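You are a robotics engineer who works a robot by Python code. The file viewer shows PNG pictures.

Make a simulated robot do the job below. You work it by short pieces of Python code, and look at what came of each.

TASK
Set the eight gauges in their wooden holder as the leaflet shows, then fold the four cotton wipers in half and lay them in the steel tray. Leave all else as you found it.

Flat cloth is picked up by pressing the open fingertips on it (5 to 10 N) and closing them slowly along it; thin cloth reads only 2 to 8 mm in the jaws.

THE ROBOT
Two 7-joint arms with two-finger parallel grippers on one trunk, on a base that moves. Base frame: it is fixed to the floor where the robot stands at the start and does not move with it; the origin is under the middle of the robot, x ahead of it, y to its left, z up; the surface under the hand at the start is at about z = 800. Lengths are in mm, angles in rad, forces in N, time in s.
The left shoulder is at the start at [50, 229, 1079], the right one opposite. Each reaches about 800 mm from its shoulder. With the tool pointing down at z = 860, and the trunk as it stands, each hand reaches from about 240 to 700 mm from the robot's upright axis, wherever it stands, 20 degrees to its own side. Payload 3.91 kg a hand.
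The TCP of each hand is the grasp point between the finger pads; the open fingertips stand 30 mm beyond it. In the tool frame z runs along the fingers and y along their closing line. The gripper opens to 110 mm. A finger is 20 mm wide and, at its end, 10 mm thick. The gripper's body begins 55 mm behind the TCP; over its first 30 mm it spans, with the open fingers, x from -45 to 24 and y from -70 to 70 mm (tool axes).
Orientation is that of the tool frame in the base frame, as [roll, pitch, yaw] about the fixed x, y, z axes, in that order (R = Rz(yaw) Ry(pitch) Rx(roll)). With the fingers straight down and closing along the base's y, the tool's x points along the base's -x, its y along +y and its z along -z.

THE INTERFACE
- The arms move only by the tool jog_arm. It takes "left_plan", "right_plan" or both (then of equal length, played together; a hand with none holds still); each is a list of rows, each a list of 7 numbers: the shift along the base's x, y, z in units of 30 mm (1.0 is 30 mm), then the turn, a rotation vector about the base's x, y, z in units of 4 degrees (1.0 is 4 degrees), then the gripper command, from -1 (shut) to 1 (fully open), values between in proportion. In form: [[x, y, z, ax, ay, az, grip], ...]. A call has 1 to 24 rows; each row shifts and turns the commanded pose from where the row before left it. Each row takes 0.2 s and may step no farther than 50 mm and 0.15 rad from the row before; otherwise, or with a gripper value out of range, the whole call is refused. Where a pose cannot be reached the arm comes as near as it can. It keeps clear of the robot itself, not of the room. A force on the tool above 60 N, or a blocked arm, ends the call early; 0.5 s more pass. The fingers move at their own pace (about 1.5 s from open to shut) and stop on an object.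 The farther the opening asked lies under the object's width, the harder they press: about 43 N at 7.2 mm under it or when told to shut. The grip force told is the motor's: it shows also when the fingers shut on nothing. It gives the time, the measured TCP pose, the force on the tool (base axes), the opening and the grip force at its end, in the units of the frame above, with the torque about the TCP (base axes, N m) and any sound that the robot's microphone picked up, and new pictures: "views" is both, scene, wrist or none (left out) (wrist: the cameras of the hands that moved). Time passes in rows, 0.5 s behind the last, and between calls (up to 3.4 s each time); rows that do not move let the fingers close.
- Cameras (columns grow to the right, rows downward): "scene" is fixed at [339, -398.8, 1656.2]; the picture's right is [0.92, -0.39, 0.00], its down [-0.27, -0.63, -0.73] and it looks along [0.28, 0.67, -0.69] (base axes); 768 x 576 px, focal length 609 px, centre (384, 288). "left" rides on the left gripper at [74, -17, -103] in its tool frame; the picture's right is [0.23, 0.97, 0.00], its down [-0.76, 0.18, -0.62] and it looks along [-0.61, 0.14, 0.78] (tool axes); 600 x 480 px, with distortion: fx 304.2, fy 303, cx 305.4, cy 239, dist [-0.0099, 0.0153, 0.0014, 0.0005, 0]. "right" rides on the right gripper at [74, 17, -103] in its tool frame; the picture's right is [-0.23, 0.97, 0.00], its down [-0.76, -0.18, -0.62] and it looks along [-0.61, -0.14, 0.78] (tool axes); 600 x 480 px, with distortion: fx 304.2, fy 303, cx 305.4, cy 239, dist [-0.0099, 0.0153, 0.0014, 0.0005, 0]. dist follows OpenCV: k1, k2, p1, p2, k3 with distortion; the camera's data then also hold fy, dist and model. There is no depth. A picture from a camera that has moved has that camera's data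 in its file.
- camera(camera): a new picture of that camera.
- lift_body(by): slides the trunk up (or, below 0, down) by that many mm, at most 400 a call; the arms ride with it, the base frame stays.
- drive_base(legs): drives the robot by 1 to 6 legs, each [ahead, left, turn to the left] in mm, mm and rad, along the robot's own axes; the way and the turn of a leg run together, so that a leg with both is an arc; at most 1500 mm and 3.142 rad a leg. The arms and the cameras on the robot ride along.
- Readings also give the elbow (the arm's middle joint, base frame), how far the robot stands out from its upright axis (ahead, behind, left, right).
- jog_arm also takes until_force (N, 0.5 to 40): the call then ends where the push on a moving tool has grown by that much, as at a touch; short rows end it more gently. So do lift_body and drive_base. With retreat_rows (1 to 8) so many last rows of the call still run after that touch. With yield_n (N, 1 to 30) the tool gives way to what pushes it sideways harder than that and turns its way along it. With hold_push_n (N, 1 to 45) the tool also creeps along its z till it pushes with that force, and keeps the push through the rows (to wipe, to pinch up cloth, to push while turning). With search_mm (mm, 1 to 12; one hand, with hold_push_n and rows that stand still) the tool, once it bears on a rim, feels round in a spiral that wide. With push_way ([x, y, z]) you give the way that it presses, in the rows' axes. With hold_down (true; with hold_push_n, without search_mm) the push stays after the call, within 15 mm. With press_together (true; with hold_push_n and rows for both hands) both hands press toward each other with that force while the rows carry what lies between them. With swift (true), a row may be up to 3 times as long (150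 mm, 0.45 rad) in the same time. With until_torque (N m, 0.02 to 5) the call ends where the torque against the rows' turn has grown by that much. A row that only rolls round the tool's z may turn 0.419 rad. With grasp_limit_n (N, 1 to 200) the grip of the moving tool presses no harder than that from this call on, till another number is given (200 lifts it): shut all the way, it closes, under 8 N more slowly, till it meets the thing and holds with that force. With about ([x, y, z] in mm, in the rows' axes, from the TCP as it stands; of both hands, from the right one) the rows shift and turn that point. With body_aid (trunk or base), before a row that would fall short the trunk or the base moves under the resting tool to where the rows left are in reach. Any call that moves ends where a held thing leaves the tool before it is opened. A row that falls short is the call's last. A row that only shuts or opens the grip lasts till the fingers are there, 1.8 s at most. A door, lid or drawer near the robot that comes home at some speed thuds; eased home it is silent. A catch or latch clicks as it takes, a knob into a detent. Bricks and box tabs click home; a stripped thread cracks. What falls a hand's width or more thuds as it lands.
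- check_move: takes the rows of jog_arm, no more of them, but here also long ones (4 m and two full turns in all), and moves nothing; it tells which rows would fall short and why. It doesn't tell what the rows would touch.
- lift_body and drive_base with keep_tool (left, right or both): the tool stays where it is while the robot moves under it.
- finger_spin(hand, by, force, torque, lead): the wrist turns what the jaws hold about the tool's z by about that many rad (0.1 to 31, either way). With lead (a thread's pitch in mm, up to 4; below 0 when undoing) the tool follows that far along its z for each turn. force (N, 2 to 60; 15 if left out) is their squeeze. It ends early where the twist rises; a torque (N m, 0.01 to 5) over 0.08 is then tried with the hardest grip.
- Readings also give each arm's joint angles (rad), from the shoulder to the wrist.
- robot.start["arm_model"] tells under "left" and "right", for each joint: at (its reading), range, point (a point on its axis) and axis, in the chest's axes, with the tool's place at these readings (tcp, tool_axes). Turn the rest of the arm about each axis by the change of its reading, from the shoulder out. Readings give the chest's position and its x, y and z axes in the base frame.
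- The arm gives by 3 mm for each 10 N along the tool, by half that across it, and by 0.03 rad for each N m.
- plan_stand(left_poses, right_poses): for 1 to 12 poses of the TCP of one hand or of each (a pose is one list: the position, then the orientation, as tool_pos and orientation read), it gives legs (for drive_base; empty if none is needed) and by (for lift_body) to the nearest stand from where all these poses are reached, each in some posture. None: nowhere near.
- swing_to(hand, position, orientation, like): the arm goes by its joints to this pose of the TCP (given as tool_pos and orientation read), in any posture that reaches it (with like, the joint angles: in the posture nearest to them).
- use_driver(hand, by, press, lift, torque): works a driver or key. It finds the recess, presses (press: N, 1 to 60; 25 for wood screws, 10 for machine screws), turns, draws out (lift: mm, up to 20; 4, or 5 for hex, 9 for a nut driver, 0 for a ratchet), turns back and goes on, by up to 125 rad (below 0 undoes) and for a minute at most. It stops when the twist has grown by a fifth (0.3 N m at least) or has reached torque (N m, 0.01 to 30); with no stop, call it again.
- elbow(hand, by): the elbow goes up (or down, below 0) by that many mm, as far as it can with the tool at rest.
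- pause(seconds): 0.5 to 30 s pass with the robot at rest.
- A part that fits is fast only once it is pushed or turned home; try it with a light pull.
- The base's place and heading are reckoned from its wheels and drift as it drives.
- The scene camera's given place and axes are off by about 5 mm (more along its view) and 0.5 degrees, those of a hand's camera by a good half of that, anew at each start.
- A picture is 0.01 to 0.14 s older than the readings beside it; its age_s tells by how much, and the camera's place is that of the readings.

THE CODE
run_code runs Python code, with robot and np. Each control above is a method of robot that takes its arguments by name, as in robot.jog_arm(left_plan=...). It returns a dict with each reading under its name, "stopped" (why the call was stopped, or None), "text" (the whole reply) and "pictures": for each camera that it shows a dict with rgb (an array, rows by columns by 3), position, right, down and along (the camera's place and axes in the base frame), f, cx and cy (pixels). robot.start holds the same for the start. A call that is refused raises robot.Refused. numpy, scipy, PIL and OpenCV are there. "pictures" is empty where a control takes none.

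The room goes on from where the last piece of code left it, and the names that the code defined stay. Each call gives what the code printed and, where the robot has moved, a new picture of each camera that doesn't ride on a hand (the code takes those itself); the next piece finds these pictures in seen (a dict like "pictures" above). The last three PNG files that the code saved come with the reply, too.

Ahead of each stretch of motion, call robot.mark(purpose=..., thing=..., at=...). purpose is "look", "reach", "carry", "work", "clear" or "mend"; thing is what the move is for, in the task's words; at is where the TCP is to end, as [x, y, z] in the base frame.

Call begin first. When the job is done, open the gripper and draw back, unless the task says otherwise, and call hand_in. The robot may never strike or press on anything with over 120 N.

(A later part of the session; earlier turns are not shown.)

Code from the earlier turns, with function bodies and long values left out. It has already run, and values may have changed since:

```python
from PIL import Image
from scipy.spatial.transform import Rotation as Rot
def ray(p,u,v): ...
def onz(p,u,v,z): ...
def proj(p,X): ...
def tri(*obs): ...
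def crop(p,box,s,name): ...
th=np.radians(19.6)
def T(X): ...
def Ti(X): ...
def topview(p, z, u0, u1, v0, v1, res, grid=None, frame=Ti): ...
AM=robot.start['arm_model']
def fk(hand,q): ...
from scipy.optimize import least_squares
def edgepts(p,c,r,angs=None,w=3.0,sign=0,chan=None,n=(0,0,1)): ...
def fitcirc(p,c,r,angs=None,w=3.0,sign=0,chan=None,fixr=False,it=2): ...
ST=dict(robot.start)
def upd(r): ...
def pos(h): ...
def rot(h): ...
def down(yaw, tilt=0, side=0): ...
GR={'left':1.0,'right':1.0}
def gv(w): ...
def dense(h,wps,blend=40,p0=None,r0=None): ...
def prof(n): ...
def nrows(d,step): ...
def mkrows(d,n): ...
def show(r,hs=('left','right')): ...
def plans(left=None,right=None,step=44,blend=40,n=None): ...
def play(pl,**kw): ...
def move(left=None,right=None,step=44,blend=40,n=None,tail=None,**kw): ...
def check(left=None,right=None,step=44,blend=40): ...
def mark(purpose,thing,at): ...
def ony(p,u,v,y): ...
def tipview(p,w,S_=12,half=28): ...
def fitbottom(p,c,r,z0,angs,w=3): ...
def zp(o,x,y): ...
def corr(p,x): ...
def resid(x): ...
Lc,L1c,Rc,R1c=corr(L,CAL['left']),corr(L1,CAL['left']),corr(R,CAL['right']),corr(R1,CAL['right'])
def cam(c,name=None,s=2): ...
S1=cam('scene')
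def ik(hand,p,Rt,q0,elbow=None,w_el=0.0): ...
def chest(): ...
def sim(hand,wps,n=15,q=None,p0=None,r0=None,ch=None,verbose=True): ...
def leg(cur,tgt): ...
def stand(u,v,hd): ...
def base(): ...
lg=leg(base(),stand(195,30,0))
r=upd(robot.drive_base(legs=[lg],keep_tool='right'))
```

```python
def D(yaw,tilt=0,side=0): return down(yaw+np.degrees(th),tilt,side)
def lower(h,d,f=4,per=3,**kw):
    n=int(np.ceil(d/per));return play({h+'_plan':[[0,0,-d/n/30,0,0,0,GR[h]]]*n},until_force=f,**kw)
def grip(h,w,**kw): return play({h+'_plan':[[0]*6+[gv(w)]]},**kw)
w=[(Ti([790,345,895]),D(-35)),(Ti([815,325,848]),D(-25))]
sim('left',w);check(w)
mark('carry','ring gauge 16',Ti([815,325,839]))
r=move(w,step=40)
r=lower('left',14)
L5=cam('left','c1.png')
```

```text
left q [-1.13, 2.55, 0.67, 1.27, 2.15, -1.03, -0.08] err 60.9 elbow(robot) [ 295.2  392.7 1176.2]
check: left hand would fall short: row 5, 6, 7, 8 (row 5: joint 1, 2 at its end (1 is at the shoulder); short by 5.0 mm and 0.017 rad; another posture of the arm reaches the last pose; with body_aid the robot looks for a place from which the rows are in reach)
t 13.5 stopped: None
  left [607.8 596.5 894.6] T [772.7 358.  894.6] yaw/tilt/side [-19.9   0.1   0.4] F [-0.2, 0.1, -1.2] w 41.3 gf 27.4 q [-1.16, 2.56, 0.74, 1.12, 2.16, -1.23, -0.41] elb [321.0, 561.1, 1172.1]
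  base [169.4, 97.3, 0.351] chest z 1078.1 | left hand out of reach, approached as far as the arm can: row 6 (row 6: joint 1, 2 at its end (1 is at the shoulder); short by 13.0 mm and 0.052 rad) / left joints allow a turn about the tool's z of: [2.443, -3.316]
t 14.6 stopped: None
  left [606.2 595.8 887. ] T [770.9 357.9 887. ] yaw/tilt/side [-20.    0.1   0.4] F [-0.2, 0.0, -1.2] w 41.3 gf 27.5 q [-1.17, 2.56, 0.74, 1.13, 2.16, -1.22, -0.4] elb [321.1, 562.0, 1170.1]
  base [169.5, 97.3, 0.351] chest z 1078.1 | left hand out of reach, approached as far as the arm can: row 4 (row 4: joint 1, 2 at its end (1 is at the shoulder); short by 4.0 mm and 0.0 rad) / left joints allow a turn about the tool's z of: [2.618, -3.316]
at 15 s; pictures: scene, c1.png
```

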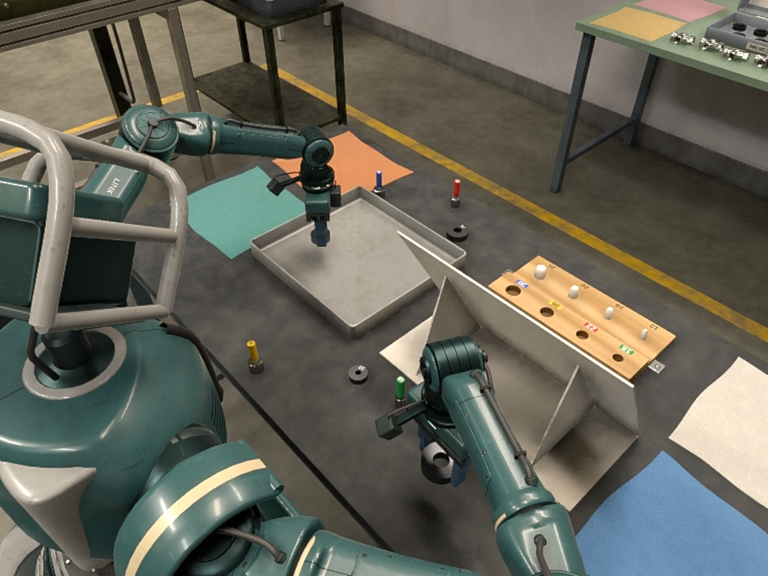

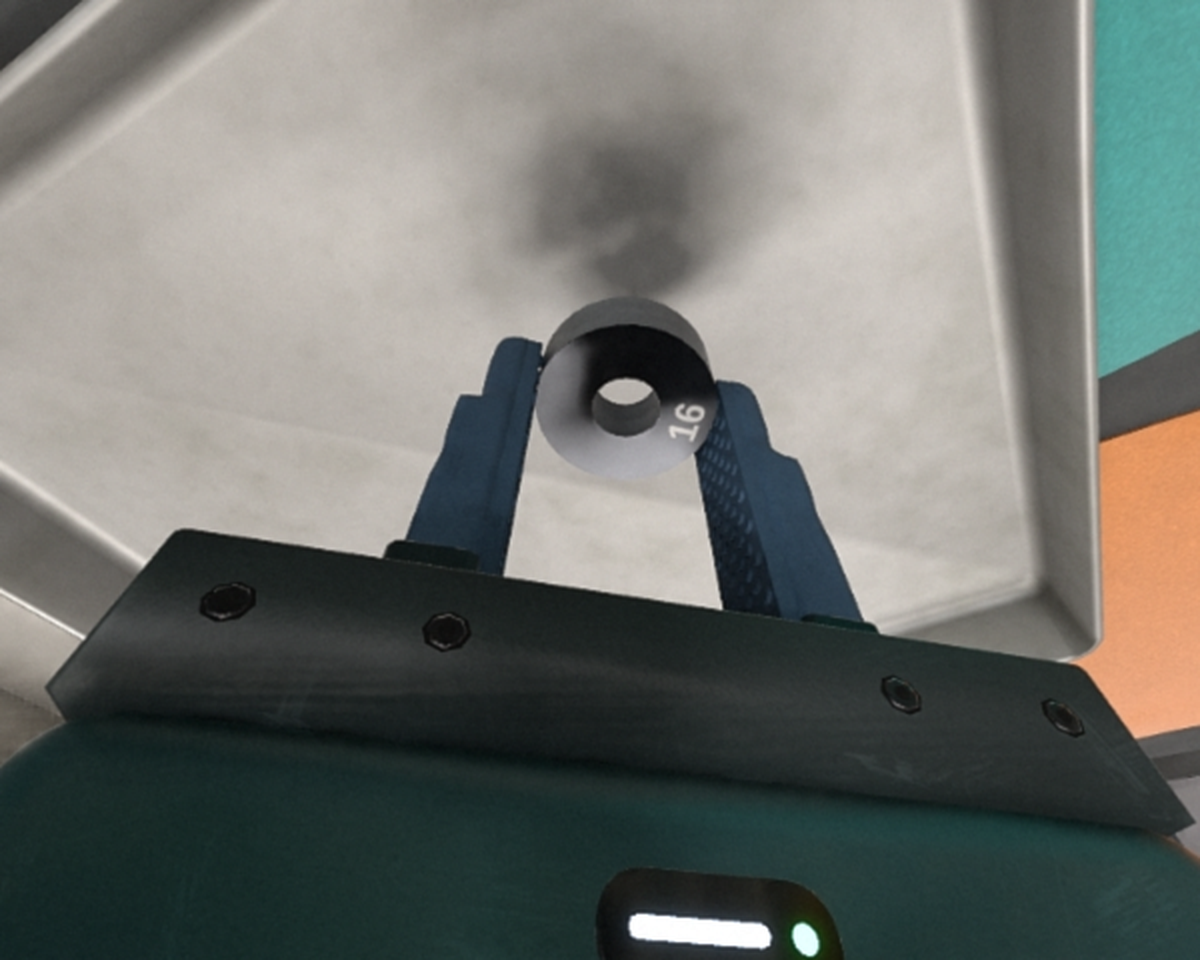

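```python
c,Rch=chest();q0=np.array(ST['left_joint angles'])
def iks(hand,P,Rt,seed,ch=None):
    c,Rch=ch or chest()
    return ik(hand,Rch.inv().apply(np.array(P)-c),Rch.inv()*Rt,np.array(seed,float))
def jpath(hand,qa,qb,n=11):
    c,Rch=chest()
    for t in np.linspace(0,1,n):
        P,M,pts,_=fk(hand,qa+(qb-qa)*t);print('  ',T(Rch.apply(P)+c),'tilt',round(np.degrees(np.arccos(-M[2,2])),1),'elbow',T(Rch.apply(pts[3])+c))
for seed in ([1.6,.3,-1.6,.7,1.6,-1.5,-.4],[1.9,.4,-2.3,.7,2.2,-1.3,-.4],[1.3,.2,-.8,.7,.9,-1.5,-.4]):
    q,e,el=iks('left',Ti([810,330,900]),D(-30),seed);print(np.round(q,2).tolist(),e,el)
    jpath('left',q0,q)
for via in ([500,500,900],[480,560,900],[450,450,890],[520,600,900],[430,400,900]):
    print(via);check([(Ti(via),D(-30)),(Ti([790,345,890]),D(-25)),(Ti([815,325,848]),D(-25))])
```

```text
[1.61, 0.53, -1.62, 0.85, 1.61, -1.57, -0.21] 0.008755880345881166 [327.  369.2  10.3]
code17:9: RuntimeWarning: invalid value encountered in arccos
  P,M,pts,_=fk(hand,qa+(qb-qa)*t);print('  ',T(Rch.apply(P)+c),'tilt',round(np.degrees(np.arccos(-M[2,2])),1),'elbow',T(Rch.apply(pts[3])+c))
   [771.3 357.6 886.7] tilt nan elbow [ 491.6  421.6 1169.4]
   [741.5 522.5 967.6] tilt 9.7 elbow [ 427.   474.  1207.1]
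   [ 663.1  649.5 1002.3] tilt 12.4 elbow [ 356.3  516.9 1210.5]
   [577.1 725.2 977.5] tilt 9.8 elbow [ 296.5  548.1 1180.9]
   [521.2 745.4 907.6] tilt 6.8 elbow [ 262.   566.  1127.8]
   [514.7 715.5 824.3] tilt 12.2 elbow [ 260.9  569.8 1066.3]
   [554.2 648.4 759.9] tilt 19.7 elbow [ 292.8  559.6 1013.5]
   [621.3 561.4 734.6] tilt 24.2 elbow [349.5 536.1 984.4]
   [695.  471.4 753.3] tilt 22.9 elbow [416.7 500.7 987.7]
   [760.3 391.9 810.7] tilt 14.7 elbow [ 477.8  455.5 1024.6]
   [810. 330. 900.] tilt nan elbow [ 518.2  402.7 1088.3]
[1.88, 0.43, -2.33, 0.85, 2.21, -1.32, -0.3] 0.0047893156189370255 [328.4 345.1  74.2]
   [771.3 357.6 886.7] tilt nan elbow [ 491.6  421.6 1169.4]
   [732.9 535.3 963.2] tilt 8.7 elbow [ 421.5  477.1 1209.5]
   [642.8 665.  984.2] tilt 10.1 elbow [ 345.4  521.8 1209.7]
   [552.8 729.7 937.4] tilt 8.6 elbow [ 284.5  552.8 1172.7]
   [506.1 726.6 848. ] tilt 13.7 elbow [ 255.5  568.5 1111.9]
   [516.3 667.7 758.3] tilt 23.6 elbow [ 265.9  568.2 1047.5]
   [568.5 575.7 702.9] tilt 32.0 elbow [ 311.6  552.6 1000.4]
   [636.8 477.1 694.3] tilt 35.2 elbow [378.7 523.5 986. ]
   [702.5 395.7 727.5] tilt 31.0 elbow [ 447.9  483.  1010.7]
   [760.6 346.  795.2] tilt 18.8 elbow [ 499.8  433.8 1070.3]
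   [810. 330. 900.] tilt nan elbow [ 519.8  378.6 1152.2]
[1.3, 0.43, -0.8, 0.85, 0.93, -1.86, -0.3] 0.00861837847970226 [331.4 344.6 -62.9]
   [771.3 357.6 886.7] tilt nan elbow [ 491.6  421.6 1169.4]
   [746.5 515.6 969.4] tilt 10.4 elbow [ 429.4  475.4 1201.2]
   [ 674.7  641.5 1010.5] tilt 14.4 elbow [ 361.6  518.9 1201.6]
   [590.9 723.5 997.3] tilt 12.8 elbow [ 303.2  550.  1171.4]
   [528.8 756.9 939. ] tilt 7.3 elbow [ 267.1  567.  1118.3]
   [509.9 744.  860.3] tilt 3.5 elbow [ 261.2  569.2 1055. ]
   [537.6 693.  790.5] tilt 10.0 elbow [287.  556.3 996.5]
   [600.6 615.1 753. ] tilt 15.2 elbow [338.7 529.2 956.7]
   [679.5 522.6 759.6] tilt 16.0 elbow [405.  489.  945.4]
   [754.6 425.3 811. ] tilt 11.0 elbow [471.1 437.8 966. ]
   [810. 330. 900.] tilt nan elbow [ 522.8  378.2 1015.1]
[500, 500, 900]
check: left hand would fall short: row 16, 17, 18 (row 16: joint 1, 2 at its end (1 is at the shoulder); short by 30.0 mm and 0.0 rad; another posture of the arm reaches the last pose; with body_aid the robot looks for a place from which the rows are in reach)
[480, 560, 900]
check: left hand would fall short: row 18, 19, 20 (row 18: joint 1, 2 at its end (1 is at the shoulder); short by 31.0 mm and 0.0 rad; another posture of the arm reaches the last pose; with body_aid the robot looks for a place from which the rows are in reach)
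[450, 450, 890]
check: every row is in reach
[520, 600, 900]
check: left hand would fall short: row 18, 19, 20 (row 18: joint 1, 2 at its end (1 is at the shoulder); short by 33.0 mm and 0.0 rad; another posture of the arm reaches the last pose; with body_aid the robot looks for a place from which the rows are in reach)
[430, 400, 900]
check: every row is in reach
at 15 s; pictures: scene
```

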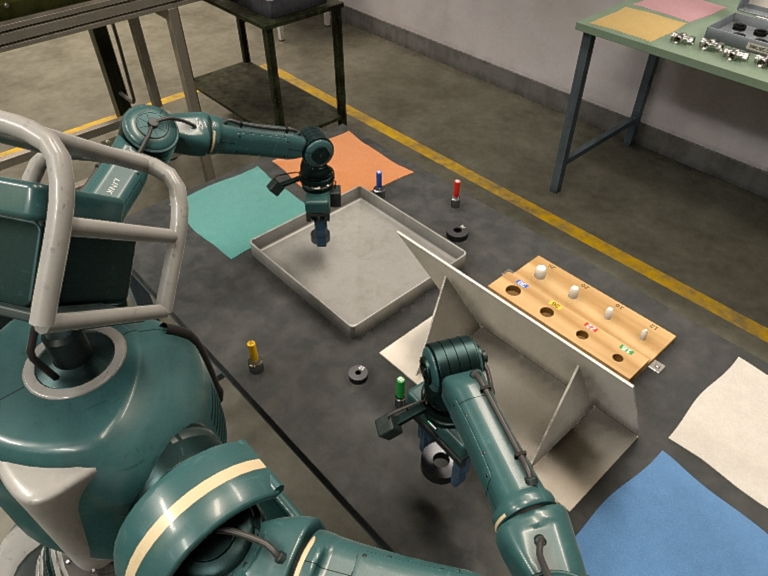

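```python
def ok(left=None,right=None,step=44,blend=40):
    pl=plans(left,right,step,blend)
    if len(next(iter(pl.values())))>24: pl=plans(left,right,step,blend,24)
    t=robot.check_move(**{h:[[float(x) for x in row] for row in v] for h,v in pl.items()})['text']
    if 'every row' not in t: print('CHECK:',t)
    return 'every row' in t
import io,contextlib
for via in ([560,360],[530,380],[500,360],[500,400],[480,380],[480,420],[470,350],[450,400]):
    with contextlib.redirect_stdout(io.StringIO()):
        a=ok([(Ti([*via,892]),D(-30)),(Ti([790,332,892]),D(-25)),(Ti([815,325,848]),D(-25))])
        b=ok([(Ti([*via,892]),D(-30)),(Ti([790,332,892]),D(-25)),(Ti([815,325,838]),D(-25)),(Ti([609,51,836]),D(-25)),(Ti([815,185,838]),D(-25)),(Ti([490,185,860]),D(-25)),(Ti([625,-45,860]),D(-25))])
    print(via,a,b)
```

```text
[560, 360] False False
[530, 380] False False
[500, 360] False False
[500, 400] False False
[480, 380] False False
[480, 420] True True
[470, 350] False False
[450, 400] True False
at 15 s; pictures: scene
```

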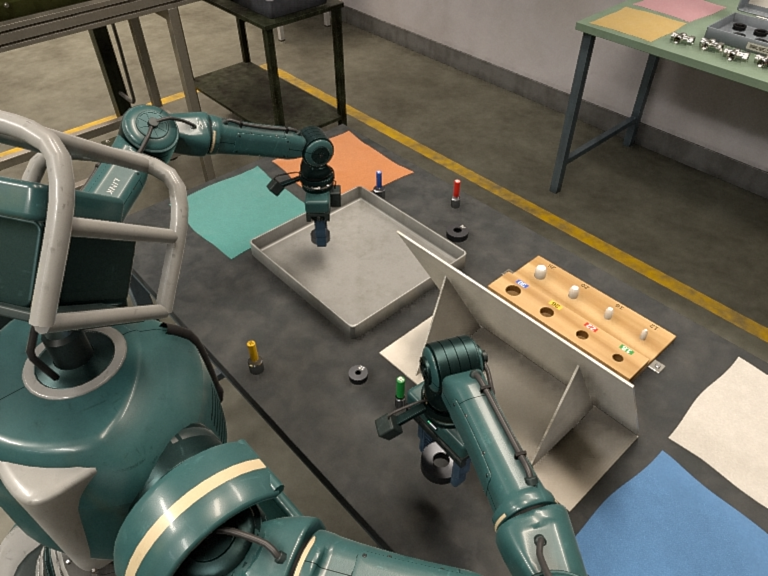

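```python
w=[(Ti([480,420,892]),D(-30)),(Ti([790,332,892]),D(-25)),(Ti([815,325,848]),D(-25))]
if ok(w):
    mark('mend','ring gauge 16',Ti([815,325,848]))
    r=move(w)
    if np.linalg.norm(pos('left')-w[-1][0])<4:
        mark('carry','ring gauge 16',Ti([815,325,839]))
        r=lower('left',16)
L5=cam('left','c1.png')
```

```text
t 19.0 stopped: None
  left [658.7 580.2 848.1] T [815.2 325.6 848.1] yaw/tilt/side [-5.5  0.1 -0.2] F [-0.1, 0.0, -1.7] w 41.3 gf 27.2 q [1.31, 0.45, -1.04, 0.8, 1.11, -1.68, -0.19] elb [362.1, 533.9, 1013.0]
  base [169.4, 97.3, 0.351] chest z 1078.1 | left joints allow a turn about the tool's z of: [2.793, -3.316]
t 20.5 stopped: stopped in row 5 (left hand): the force on the tool changed by as much as was asked; the commanded pose now lies on the row's line, as far along as the tool got
  left [658.7 579.5 840.7] T [814.9 325.  840.7] yaw/tilt/side [-5.4  0.2 -0.3] F [0.0, 0.1, 0.7] w 41.3 gf 27.8 q [1.29, 0.45, -1.04, 0.79, 1.11, -1.67, -0.19] elb [362.1, 534.0, 1008.9]
  base [169.5, 97.3, 0.351] chest z 1078.0 | left joints allow a turn about the tool's z of: [2.793, -3.316] / stopped in row 5 (left hand): the force on the tool changed by as much as was asked; the commanded pose now lies on the row's line, as far along as the tool got
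at 21 s; pictures: scene, c1.png
```

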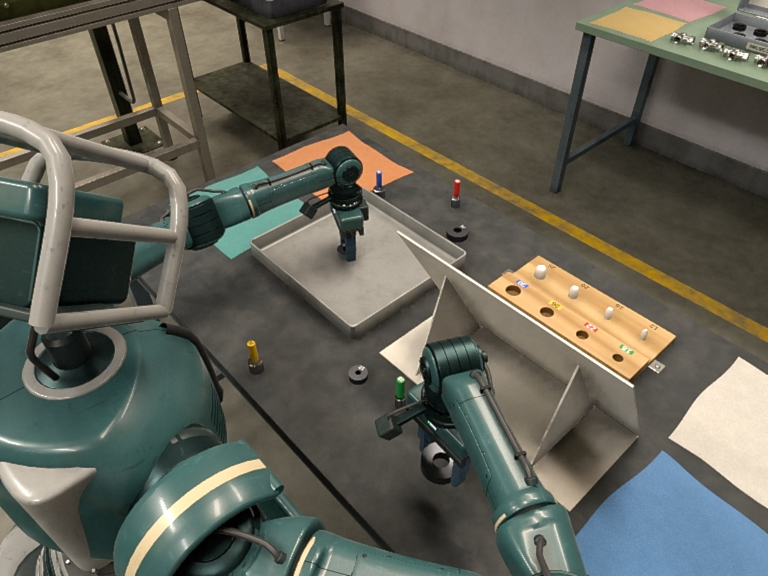

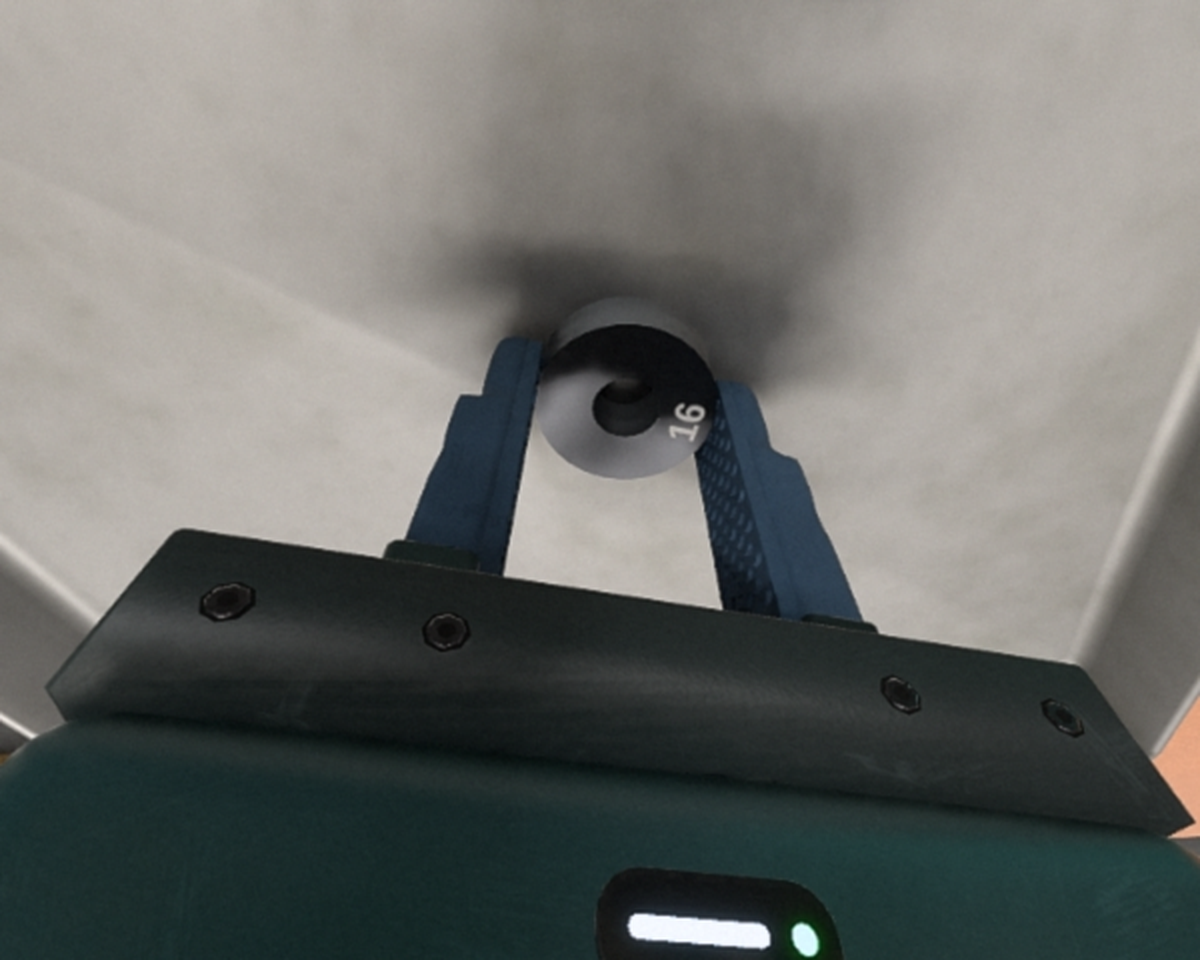

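```python
mark('clear','ring gauge 16',Ti([815,325,885]))
r=grip('left',60)
w=[(Ti([812,323,892]),None,60),(Ti([625,200,895]),D(-25),58),(Ti([609,52,885]),D(-25),58)]
if ok(w):
    mark('reach','ring gauge 12',Ti([609,52,836]))
    r=move(w)
L6=cam('left','c1.png')
c12=Ti([609,51,817])
print(fitcirc(L6,c12,17,sign=0,w=8,it=3),fitcirc(L6,c12,6,sign=1,w=8,it=3))
```

```text
t 21.1 stopped: None
  left [658.7 579.6 840.5] T [815.  325.1 840.5] yaw/tilt/side [-5.4  0.2 -0.3] F [0.0, -0.2, -0.1] w 60.5 gf 0.0 q [1.29, 0.45, -1.04, 0.79, 1.11, -1.67, -0.19] elb [362.1, 534.0, 1008.9]
  base [169.5, 97.3, 0.351] chest z 1078.1 | left joints allow a turn about the tool's z of: [2.793, -3.316]
t 23.9 stopped: None
  left [555.9 252.3 885.2] T [608.3  51.2 885.2] yaw/tilt/side [-5.4 -0.3  0.2] F [-0.2, -0.1, 0.0] w 57.5 gf 0.1 q [1.35, 0.3, -1.33, 1.75, 1.4, -1.78, 0.96] elb [392.8, 496.9, 1016.6]
  base [169.4, 97.3, 0.351] chest z 1078.0 | left joints allow a turn about the tool's z of: [3.84, -2.094]
(array([559.6, 253. , 817. ]), 16.92, 0.04, 72) (array([559.6, 253. , 817. ]), 5.65, 0.03, 72)
at 24 s; pictures: scene, c1.png
```

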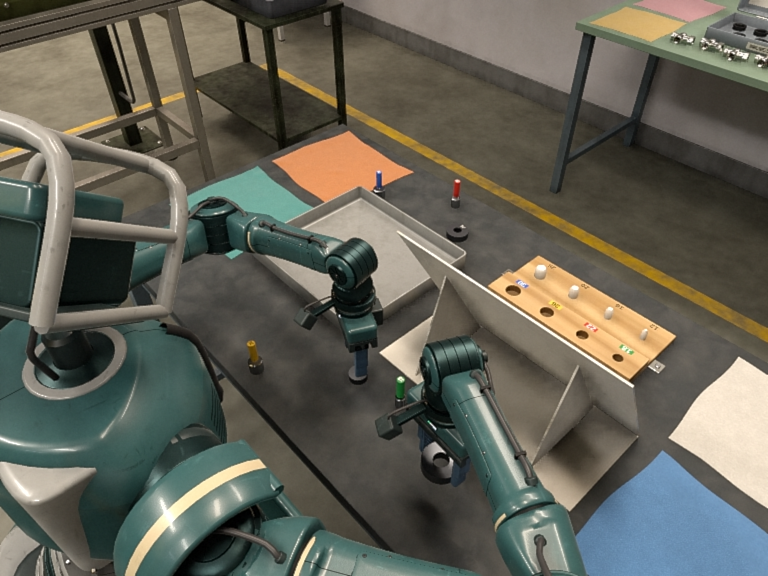

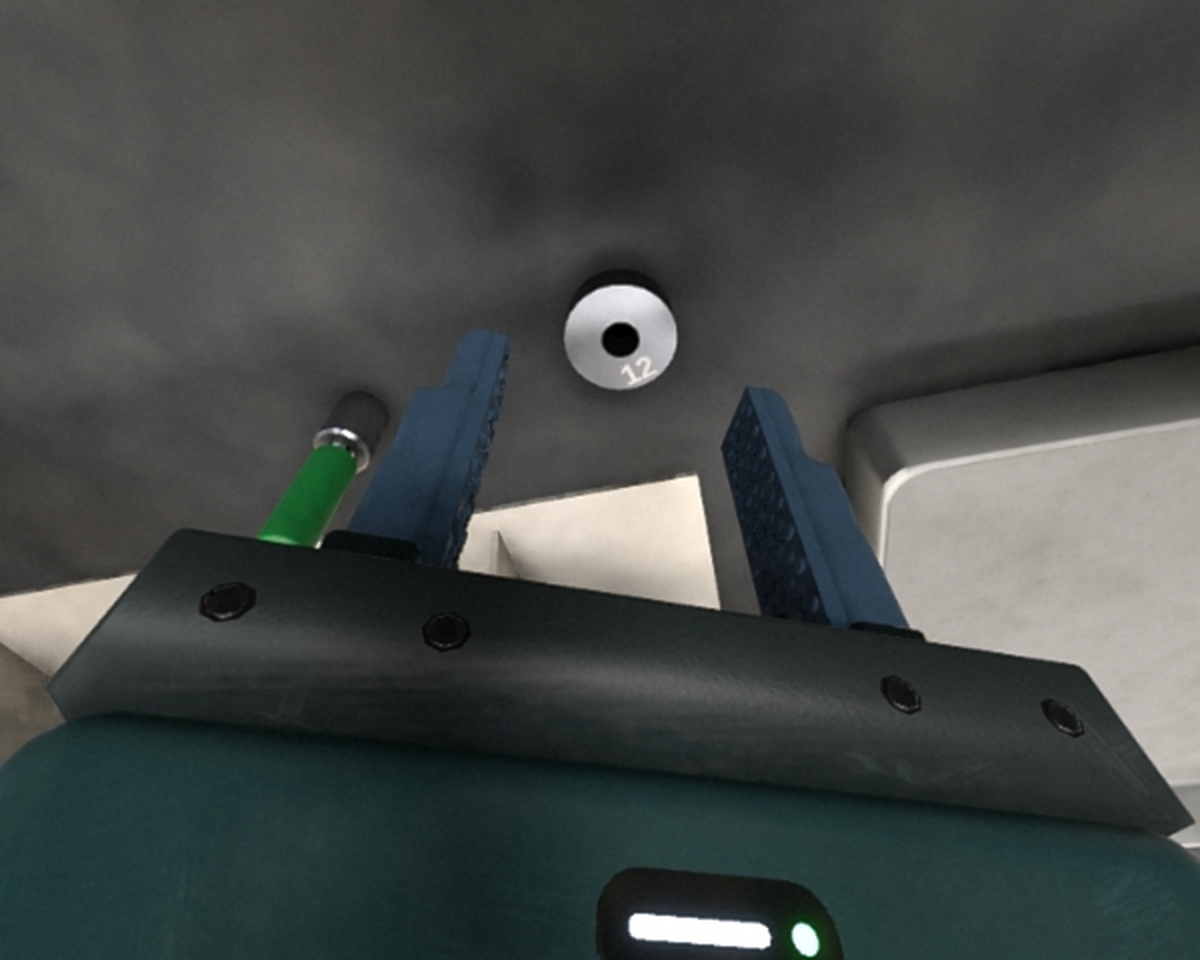

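```python
r=move([([559.8,253,860],D(-25),54),([559.8,253,836.5],None,52)],step=22,tail=[0])
print(ST['left_grip_width'])
if 31<ST['left_grip_width']<37:
    p=T(pos('left'))
    w=[(Ti([p[0],p[1]+5,892]),),(Ti([630,200,897]),),(Ti([810,252,893]),D(-25)),(Ti([818,255,848]),D(-25))]
    if ok(w):
        mark('carry','ring gauge 12',Ti([818,255,841]))
        r=move(w)
        if np.linalg.norm(pos('left')-w[-1][0])<4: r=lower('left',14)
L7=cam('left','c1.png')
```

```text
t 26.2 stopped: None
  left [560.1 253.7 836.4] T [612.8  51.1 836.4] yaw/tilt/side [-5.4  0.1  0.1] F [-0.2, -0.1, 0.3] w 32.4 gf 27.8 q [1.27, 0.31, -1.39, 1.72, 1.3, -1.7, 0.92] elb [386.0, 497.1, 993.0]
  base [169.4, 97.3, 0.351] chest z 1078.0 | left joints allow a turn about the tool's z of: [3.84, -2.094]
32.4
t 29.1 stopped: None
  left [684.8 514.9 847.8] T [817.8 255.3 847.8] yaw/tilt/side [-5.5  0.2 -0.2] F [0.1, 0.2, -0.7] w 32.4 gf 27.7 q [1.4, 0.37, -1.3, 0.81, 1.31, -1.6, -0.03] elb [383.1, 515.0, 1032.2]
  base [169.4, 97.3, 0.351] chest z 1077.9 | left joints allow a turn about the tool's z of: [2.967, -2.967]
t 30.6 stopped: stopped in row 5 (left hand): the force on the tool changed by as much as was asked; the commanded pose now lies on the row's line, as far along as the tool got
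  left [685.2 515.  840.8] T [818.3 255.3 840.8] yaw/tilt/side [-5.4  0.3 -0.2] F [0.2, 0.0, 0.9] w 32.4 gf 28.3 q [1.39, 0.36, -1.3, 0.8, 1.31, -1.59, -0.04] elb [383.1, 513.9, 1028.2]
  base [169.5, 97.3, 0.351] chest z 1077.9 | left joints allow a turn about the tool's z of: [2.967, -3.142] / stopped in row 5 (left hand): the force on the tool changed by as much as was asked; the commanded pose now lies on the row's line, as far along as the tool got
at 31 s; pictures: scene, c1.png
```

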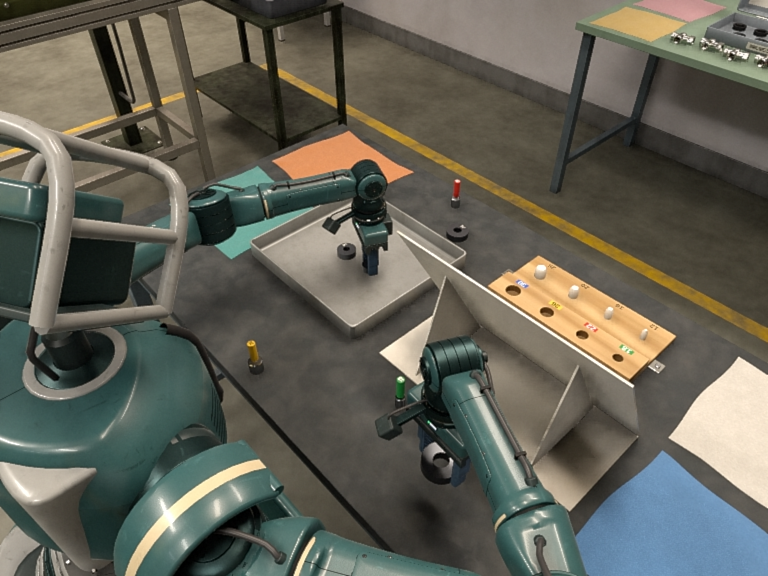

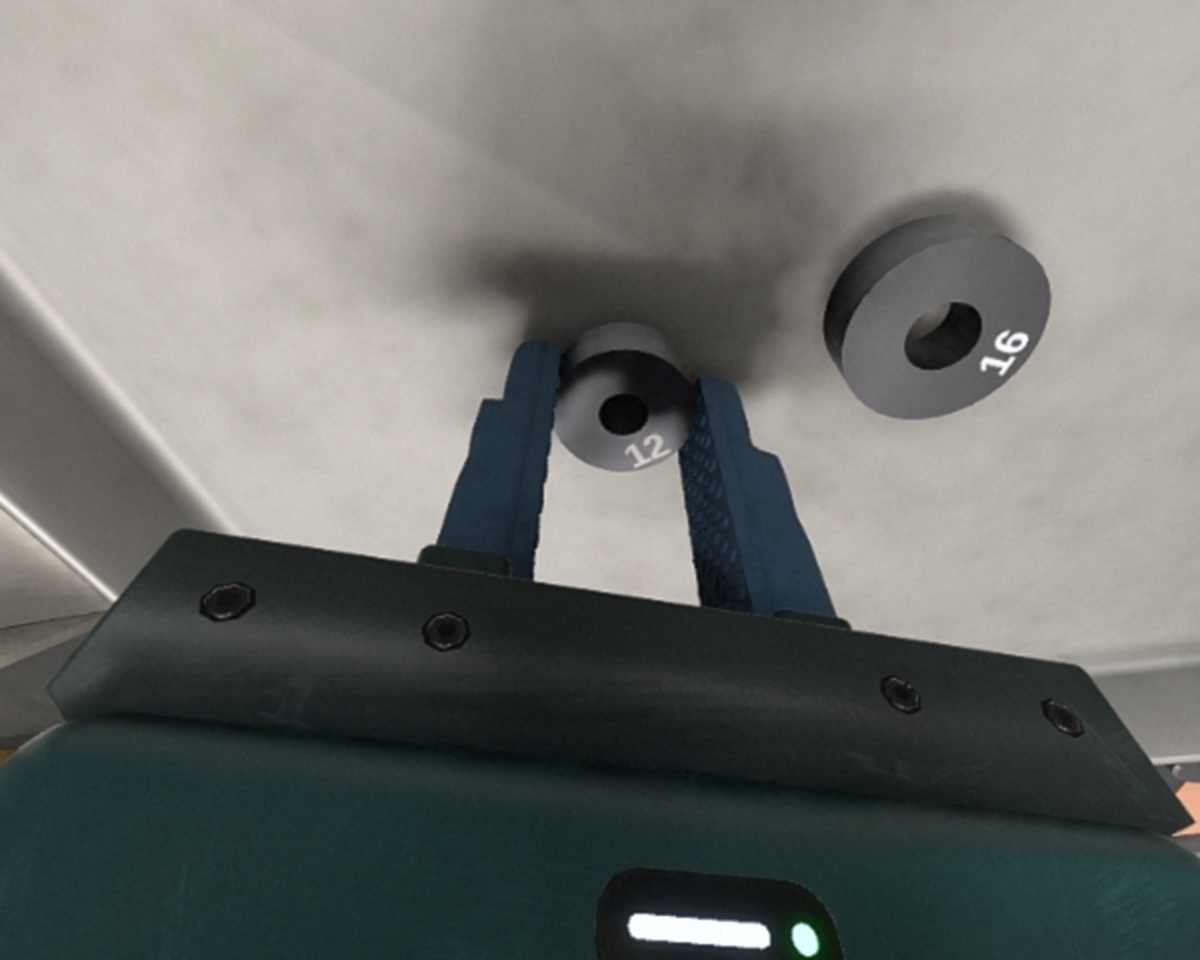

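```python
mark('clear','ring gauge 12',Ti([815,255,890]))
r=grip('left',48)
w=[(Ti([814,254,895]),None,48),(Ti([490,184,922]),D(-35),48)]
if ok(w):
    mark('reach','plug gauge 26',Ti([490,184,864]))
    r=move(w)
L8=cam('left','c1.png')
crop(L8,(240,110,380,270),6,'c2.png')
```

```text
t 31.1 stopped: None
  left [685.3 515.  840.6] T [818.3 255.3 840.6] yaw/tilt/side [-5.4  0.2 -0.2] F [-0.1, 0.0, 0.1] w 48.3 gf 0.0 q [1.39, 0.36, -1.3, 0.8, 1.31, -1.59, -0.04] elb [384.0, 514.0, 1028.0]
  base [169.5, 97.3, 0.351] chest z 1077.9 | left joints allow a turn about the tool's z of: [2.967, -3.142]
t 33.9 stopped: None
  left [399.6 338.  921.4] T [489.8 184.4 921.4] yaw/tilt/side [-15.4  -0.   -0.1] F [-0.2, 0.1, 0.1] w 48.3 gf 0.1 q [1.42, 0.83, -1.27, 2.39, 1.64, -1.77, 0.93] elb [275.1, 605.0, 1049.9]
  base [169.5, 97.3, 0.351] chest z 1078.4 | left joints allow a turn about the tool's z of: [3.84, -2.094]
at 34 s; pictures: scene, c1.png, c2.png
```

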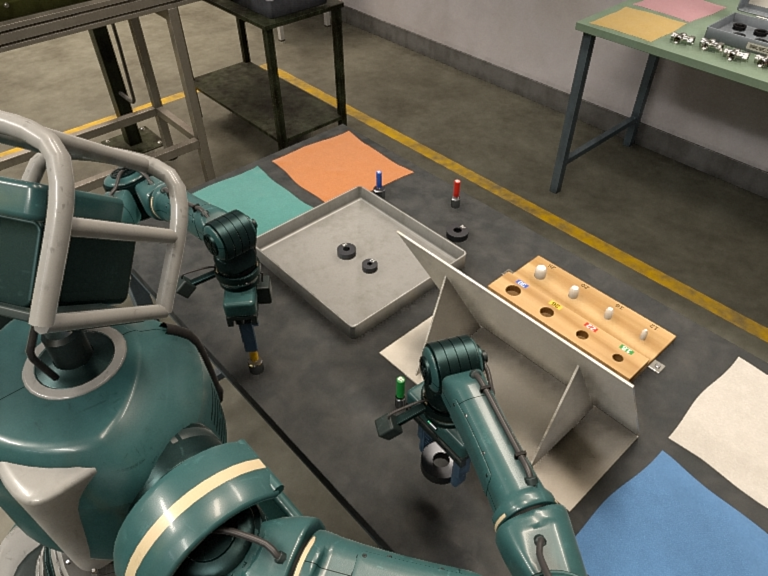

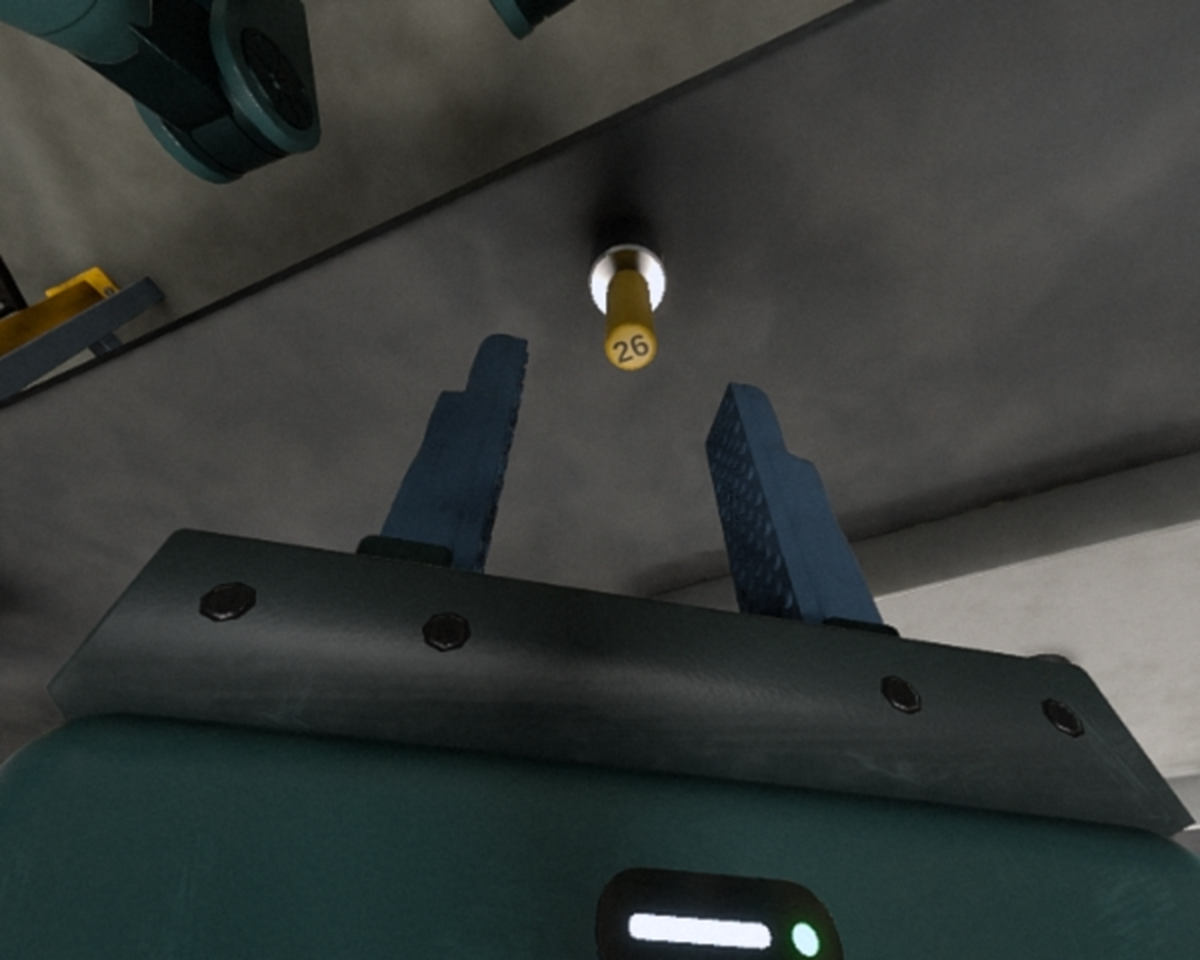

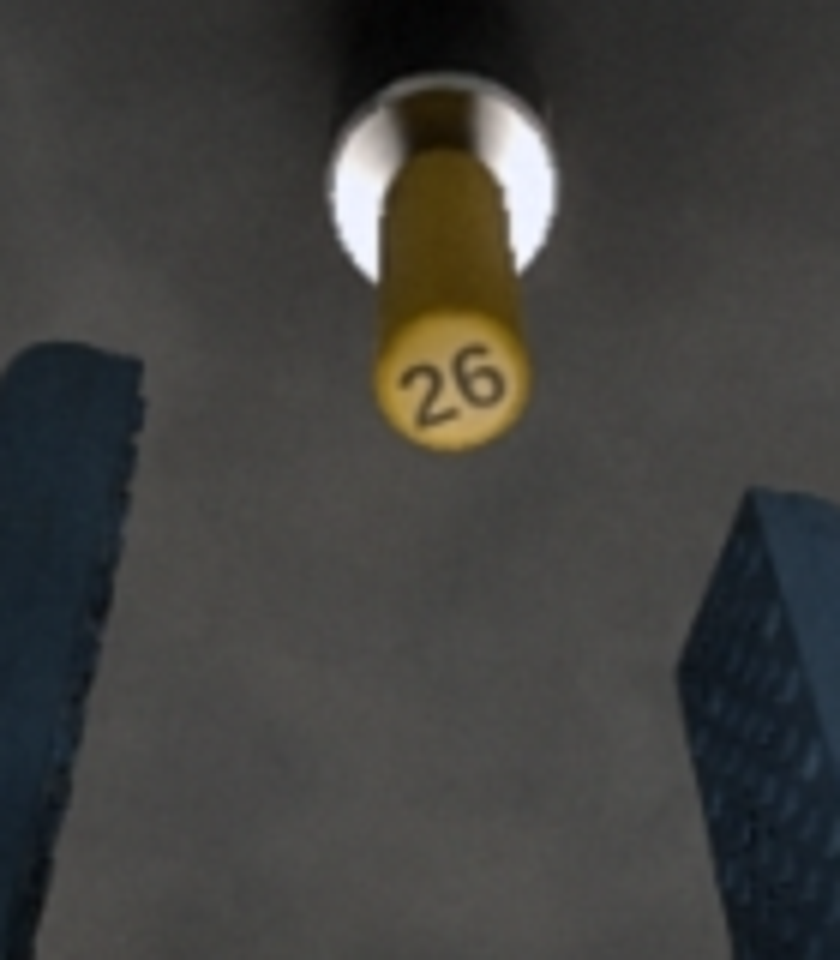

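```python
def cp(box,s,x,y): return (box[0]+x/s-.5,box[1]+y/s-.5)
b=(240,110)
for z in (870,873,876,879): print('top',z,onz(L8,*cp(b,6,454,380),z))
for z in (820,823,826,829): print('shoulder',z,fitcirc(L8,onz(L8,*cp(b,6,443,186),z),13,angs=np.arange(40,290,4),sign=-1))
Lc_=L8
print(np.linalg.norm(onz(L8,*cp(b,6,375,380),873)-onz(L8,*cp(b,6,533,380),873)))
```

```text
top 870 [397.6 340.6 870. ]
top 873 [396.2 340.5 873. ]
top 876 [394.7 340.5 876. ]
top 879 [393.2 340.5 879. ]
shoulder 820 (array([398.7, 340.5, 820. ]), 12.57, 0.4, 63)
shoulder 823 (array([397.6, 340.5, 823. ]), 12.38, 0.39, 63)
shoulder 826 (array([396.4, 340.4, 826. ]), 12.2, 0.38, 63)
shoulder 829 (array([395.3, 340.4, 829. ]), 12.02, 0.33, 63)
14.035354375507803
at 34 s; pictures: none, as the robot has not moved
```

```python
r=move([([397,340.5,900],D(-35),42),([397,340.5,864],None,34)],step=24,tail=[0])
L9=cam('left','c2.png')
if 11<ST['left_grip_width']<16:
    p=T(pos('left'))
    w=[(Ti([p[0]+5,p[1],925]),),(Ti([812,188,928]),D(-30)),(Ti([818,188,877]),D(-30))]
    if ok(w):
        mark('carry','plug gauge 26',Ti([818,188,868]))
        r=move(w)
        if np.linalg.norm(pos('left')-w[-1][0])<4: r=lower('left',15,per=2.5)
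L10=cam('left','c1.png')
```

```text
t 36.1 stopped: None
  left [397.2 340.  864.3] T [488.2 187.1 864.3] yaw/tilt/side [-15.3  -0.2   0.2] F [-0.1, 0.0, 0.2] w 13.2 gf 26.7 q [1.28, 0.85, -1.38, 2.4, 1.43, -1.7, 0.9] elb [263.1, 606.1, 1020.0]
  base [169.4, 97.3, 0.351] chest z 1078.4 | left joints allow a turn about the tool's z of: [3.84, -2.094]
t 38.9 stopped: None
  left [707.9 451.9 877. ] T [818.5 188.2 877. ] yaw/tilt/side [-10.4  -0.   -0.1] F [0.2, -0.1, -1.4] w 13.2 gf 26.7 q [1.48, 0.24, -1.39, 0.77, 1.4, -1.62, -0.02] elb [408.9, 482.0, 1054.9]
  base [169.5, 97.3, 0.351] chest z 1078.3 | left joints allow a turn about the tool's z of: [2.967, -2.967]
t 40.5 stopped: stopped in row 6 (left hand): the force on the tool changed by as much as was asked; the commanded pose now lies on the row's line, as far along as the tool got
  left [707.9 451.3 869.6] T [818.3 187.7 869.6] yaw/tilt/side [-10.4  -0.   -0.1] F [0.0, 0.1, 0.8] w 13.2 gf 26.4 q [1.47, 0.24, -1.39, 0.76, 1.39, -1.61, -0.02] elb [409.1, 481.1, 1050.8]
  base [169.5, 97.3, 0.351] chest z 1078.2 | left joints allow a turn about the tool's z of: [2.967, -2.967] / stopped in row 6 (left hand): the force on the tool changed by as much as was asked; the commanded pose now lies on the row's line, as far along as the tool got
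at 41 s; pictures: scene, c2.png, c1.png
```

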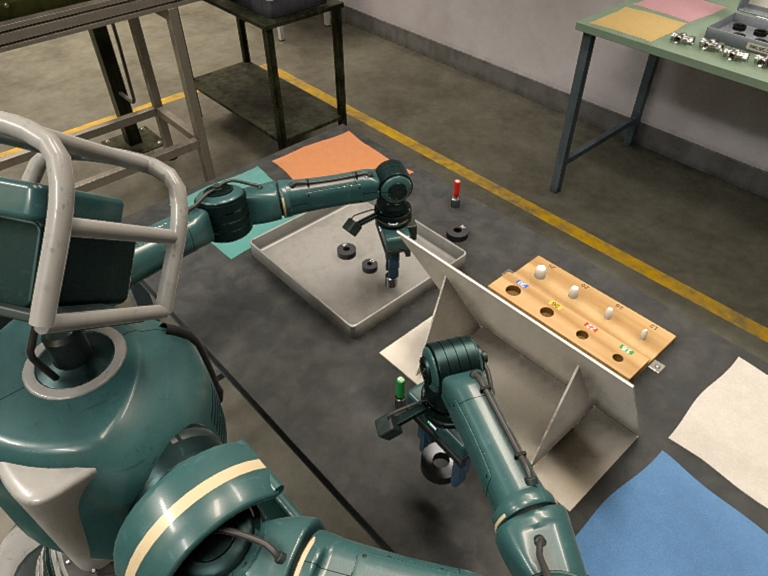

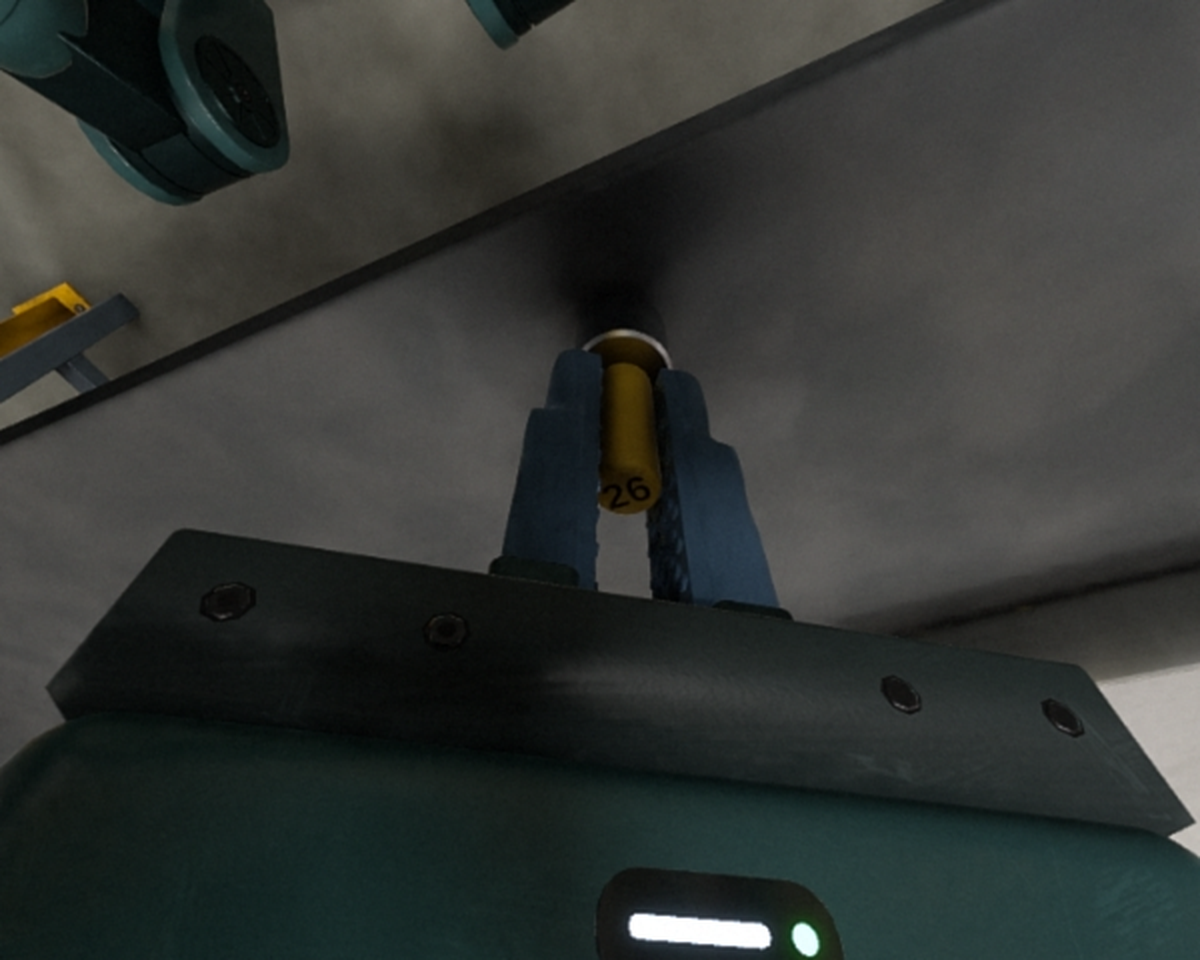

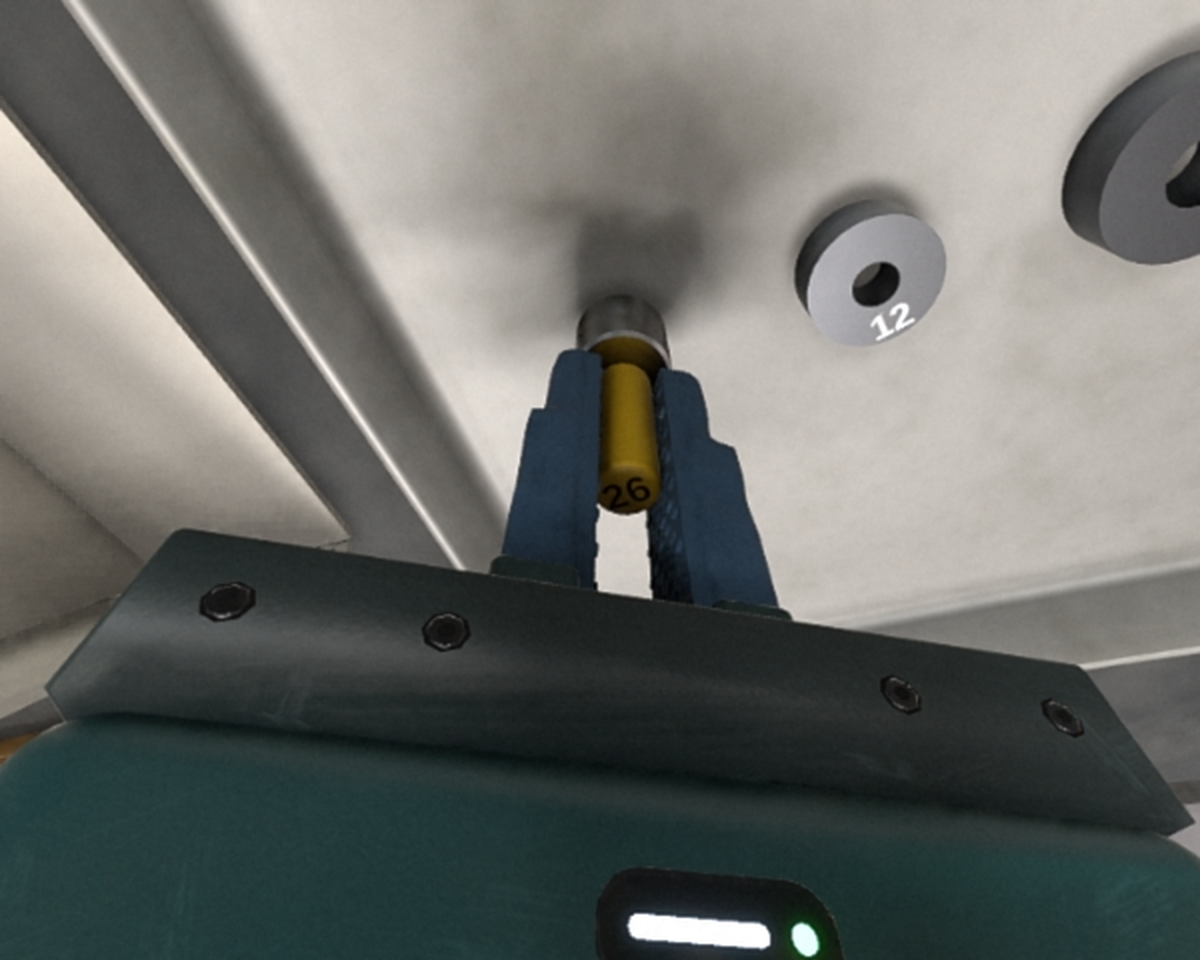

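```python
mark('clear','plug gauge 26',Ti([818,188,925]))
r=grip('left',40)
w=[(Ti([817,188,930]),None,40),(Ti([600,185,935]),D(-25),42),(Ti([620,-42,920]),D(-20),44)]
wr=[(Ti([540,-240,970]),D(0))]
if ok(w,wr):
    mark('reach','plug gauge 18',Ti([625,-43,864]))
    r=move(w,wr)
L11=cam('left','c1.png')
crop(L11,(240,110,380,270),6,'c2.png')
```

```text
t 41.3 stopped: None
  left [708.  451.3 869.5] T [818.4 187.7 869.5] yaw/tilt/side [-10.4  -0.1  -0.1] F [0.0, 0.0, 0.3] w 40.2 gf 0.0 q [1.47, 0.23, -1.39, 0.76, 1.39, -1.61, -0.02] elb [409.1, 481.1, 1050.8]
  base [169.5, 97.3, 0.351] chest z 1078.3 | left joints allow a turn about the tool's z of: [2.967, -2.967]
t 44.6 stopped: None
  left [597.4 168.6 920.3] T [619.3 -41.6 920.3] yaw/tilt/side [-0.8  0.2 -0.1] F [-0.1, 0.0, 0.1] w 43.2 gf 0.0 q [1.53, 0.02, -1.43, 1.45, 1.52, -1.7, 1.06] elb [437.1, 420.1, 1070.9]
  right [589.3 -45.2 970.5] T [ 540.  -240.3  970.5] yaw/tilt/side [19.5  0.1 -0.1] F [0.0, 0.1, -2.6] w 56.7 gf 26.0 q [1.86, 1.23, -1.59, 2.22, 1.8, -1.71, 1.02] elb [508.2, -331.1, 1114.0]
  base [169.4, 97.3, 0.351] chest z 1079.0 | left joints allow a turn about the tool's z of: [4.014, -1.92] / right joints allow a turn about the tool's z of: [1.92, -4.014]
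at 45 s; pictures: scene, c1.png, c2.png
```

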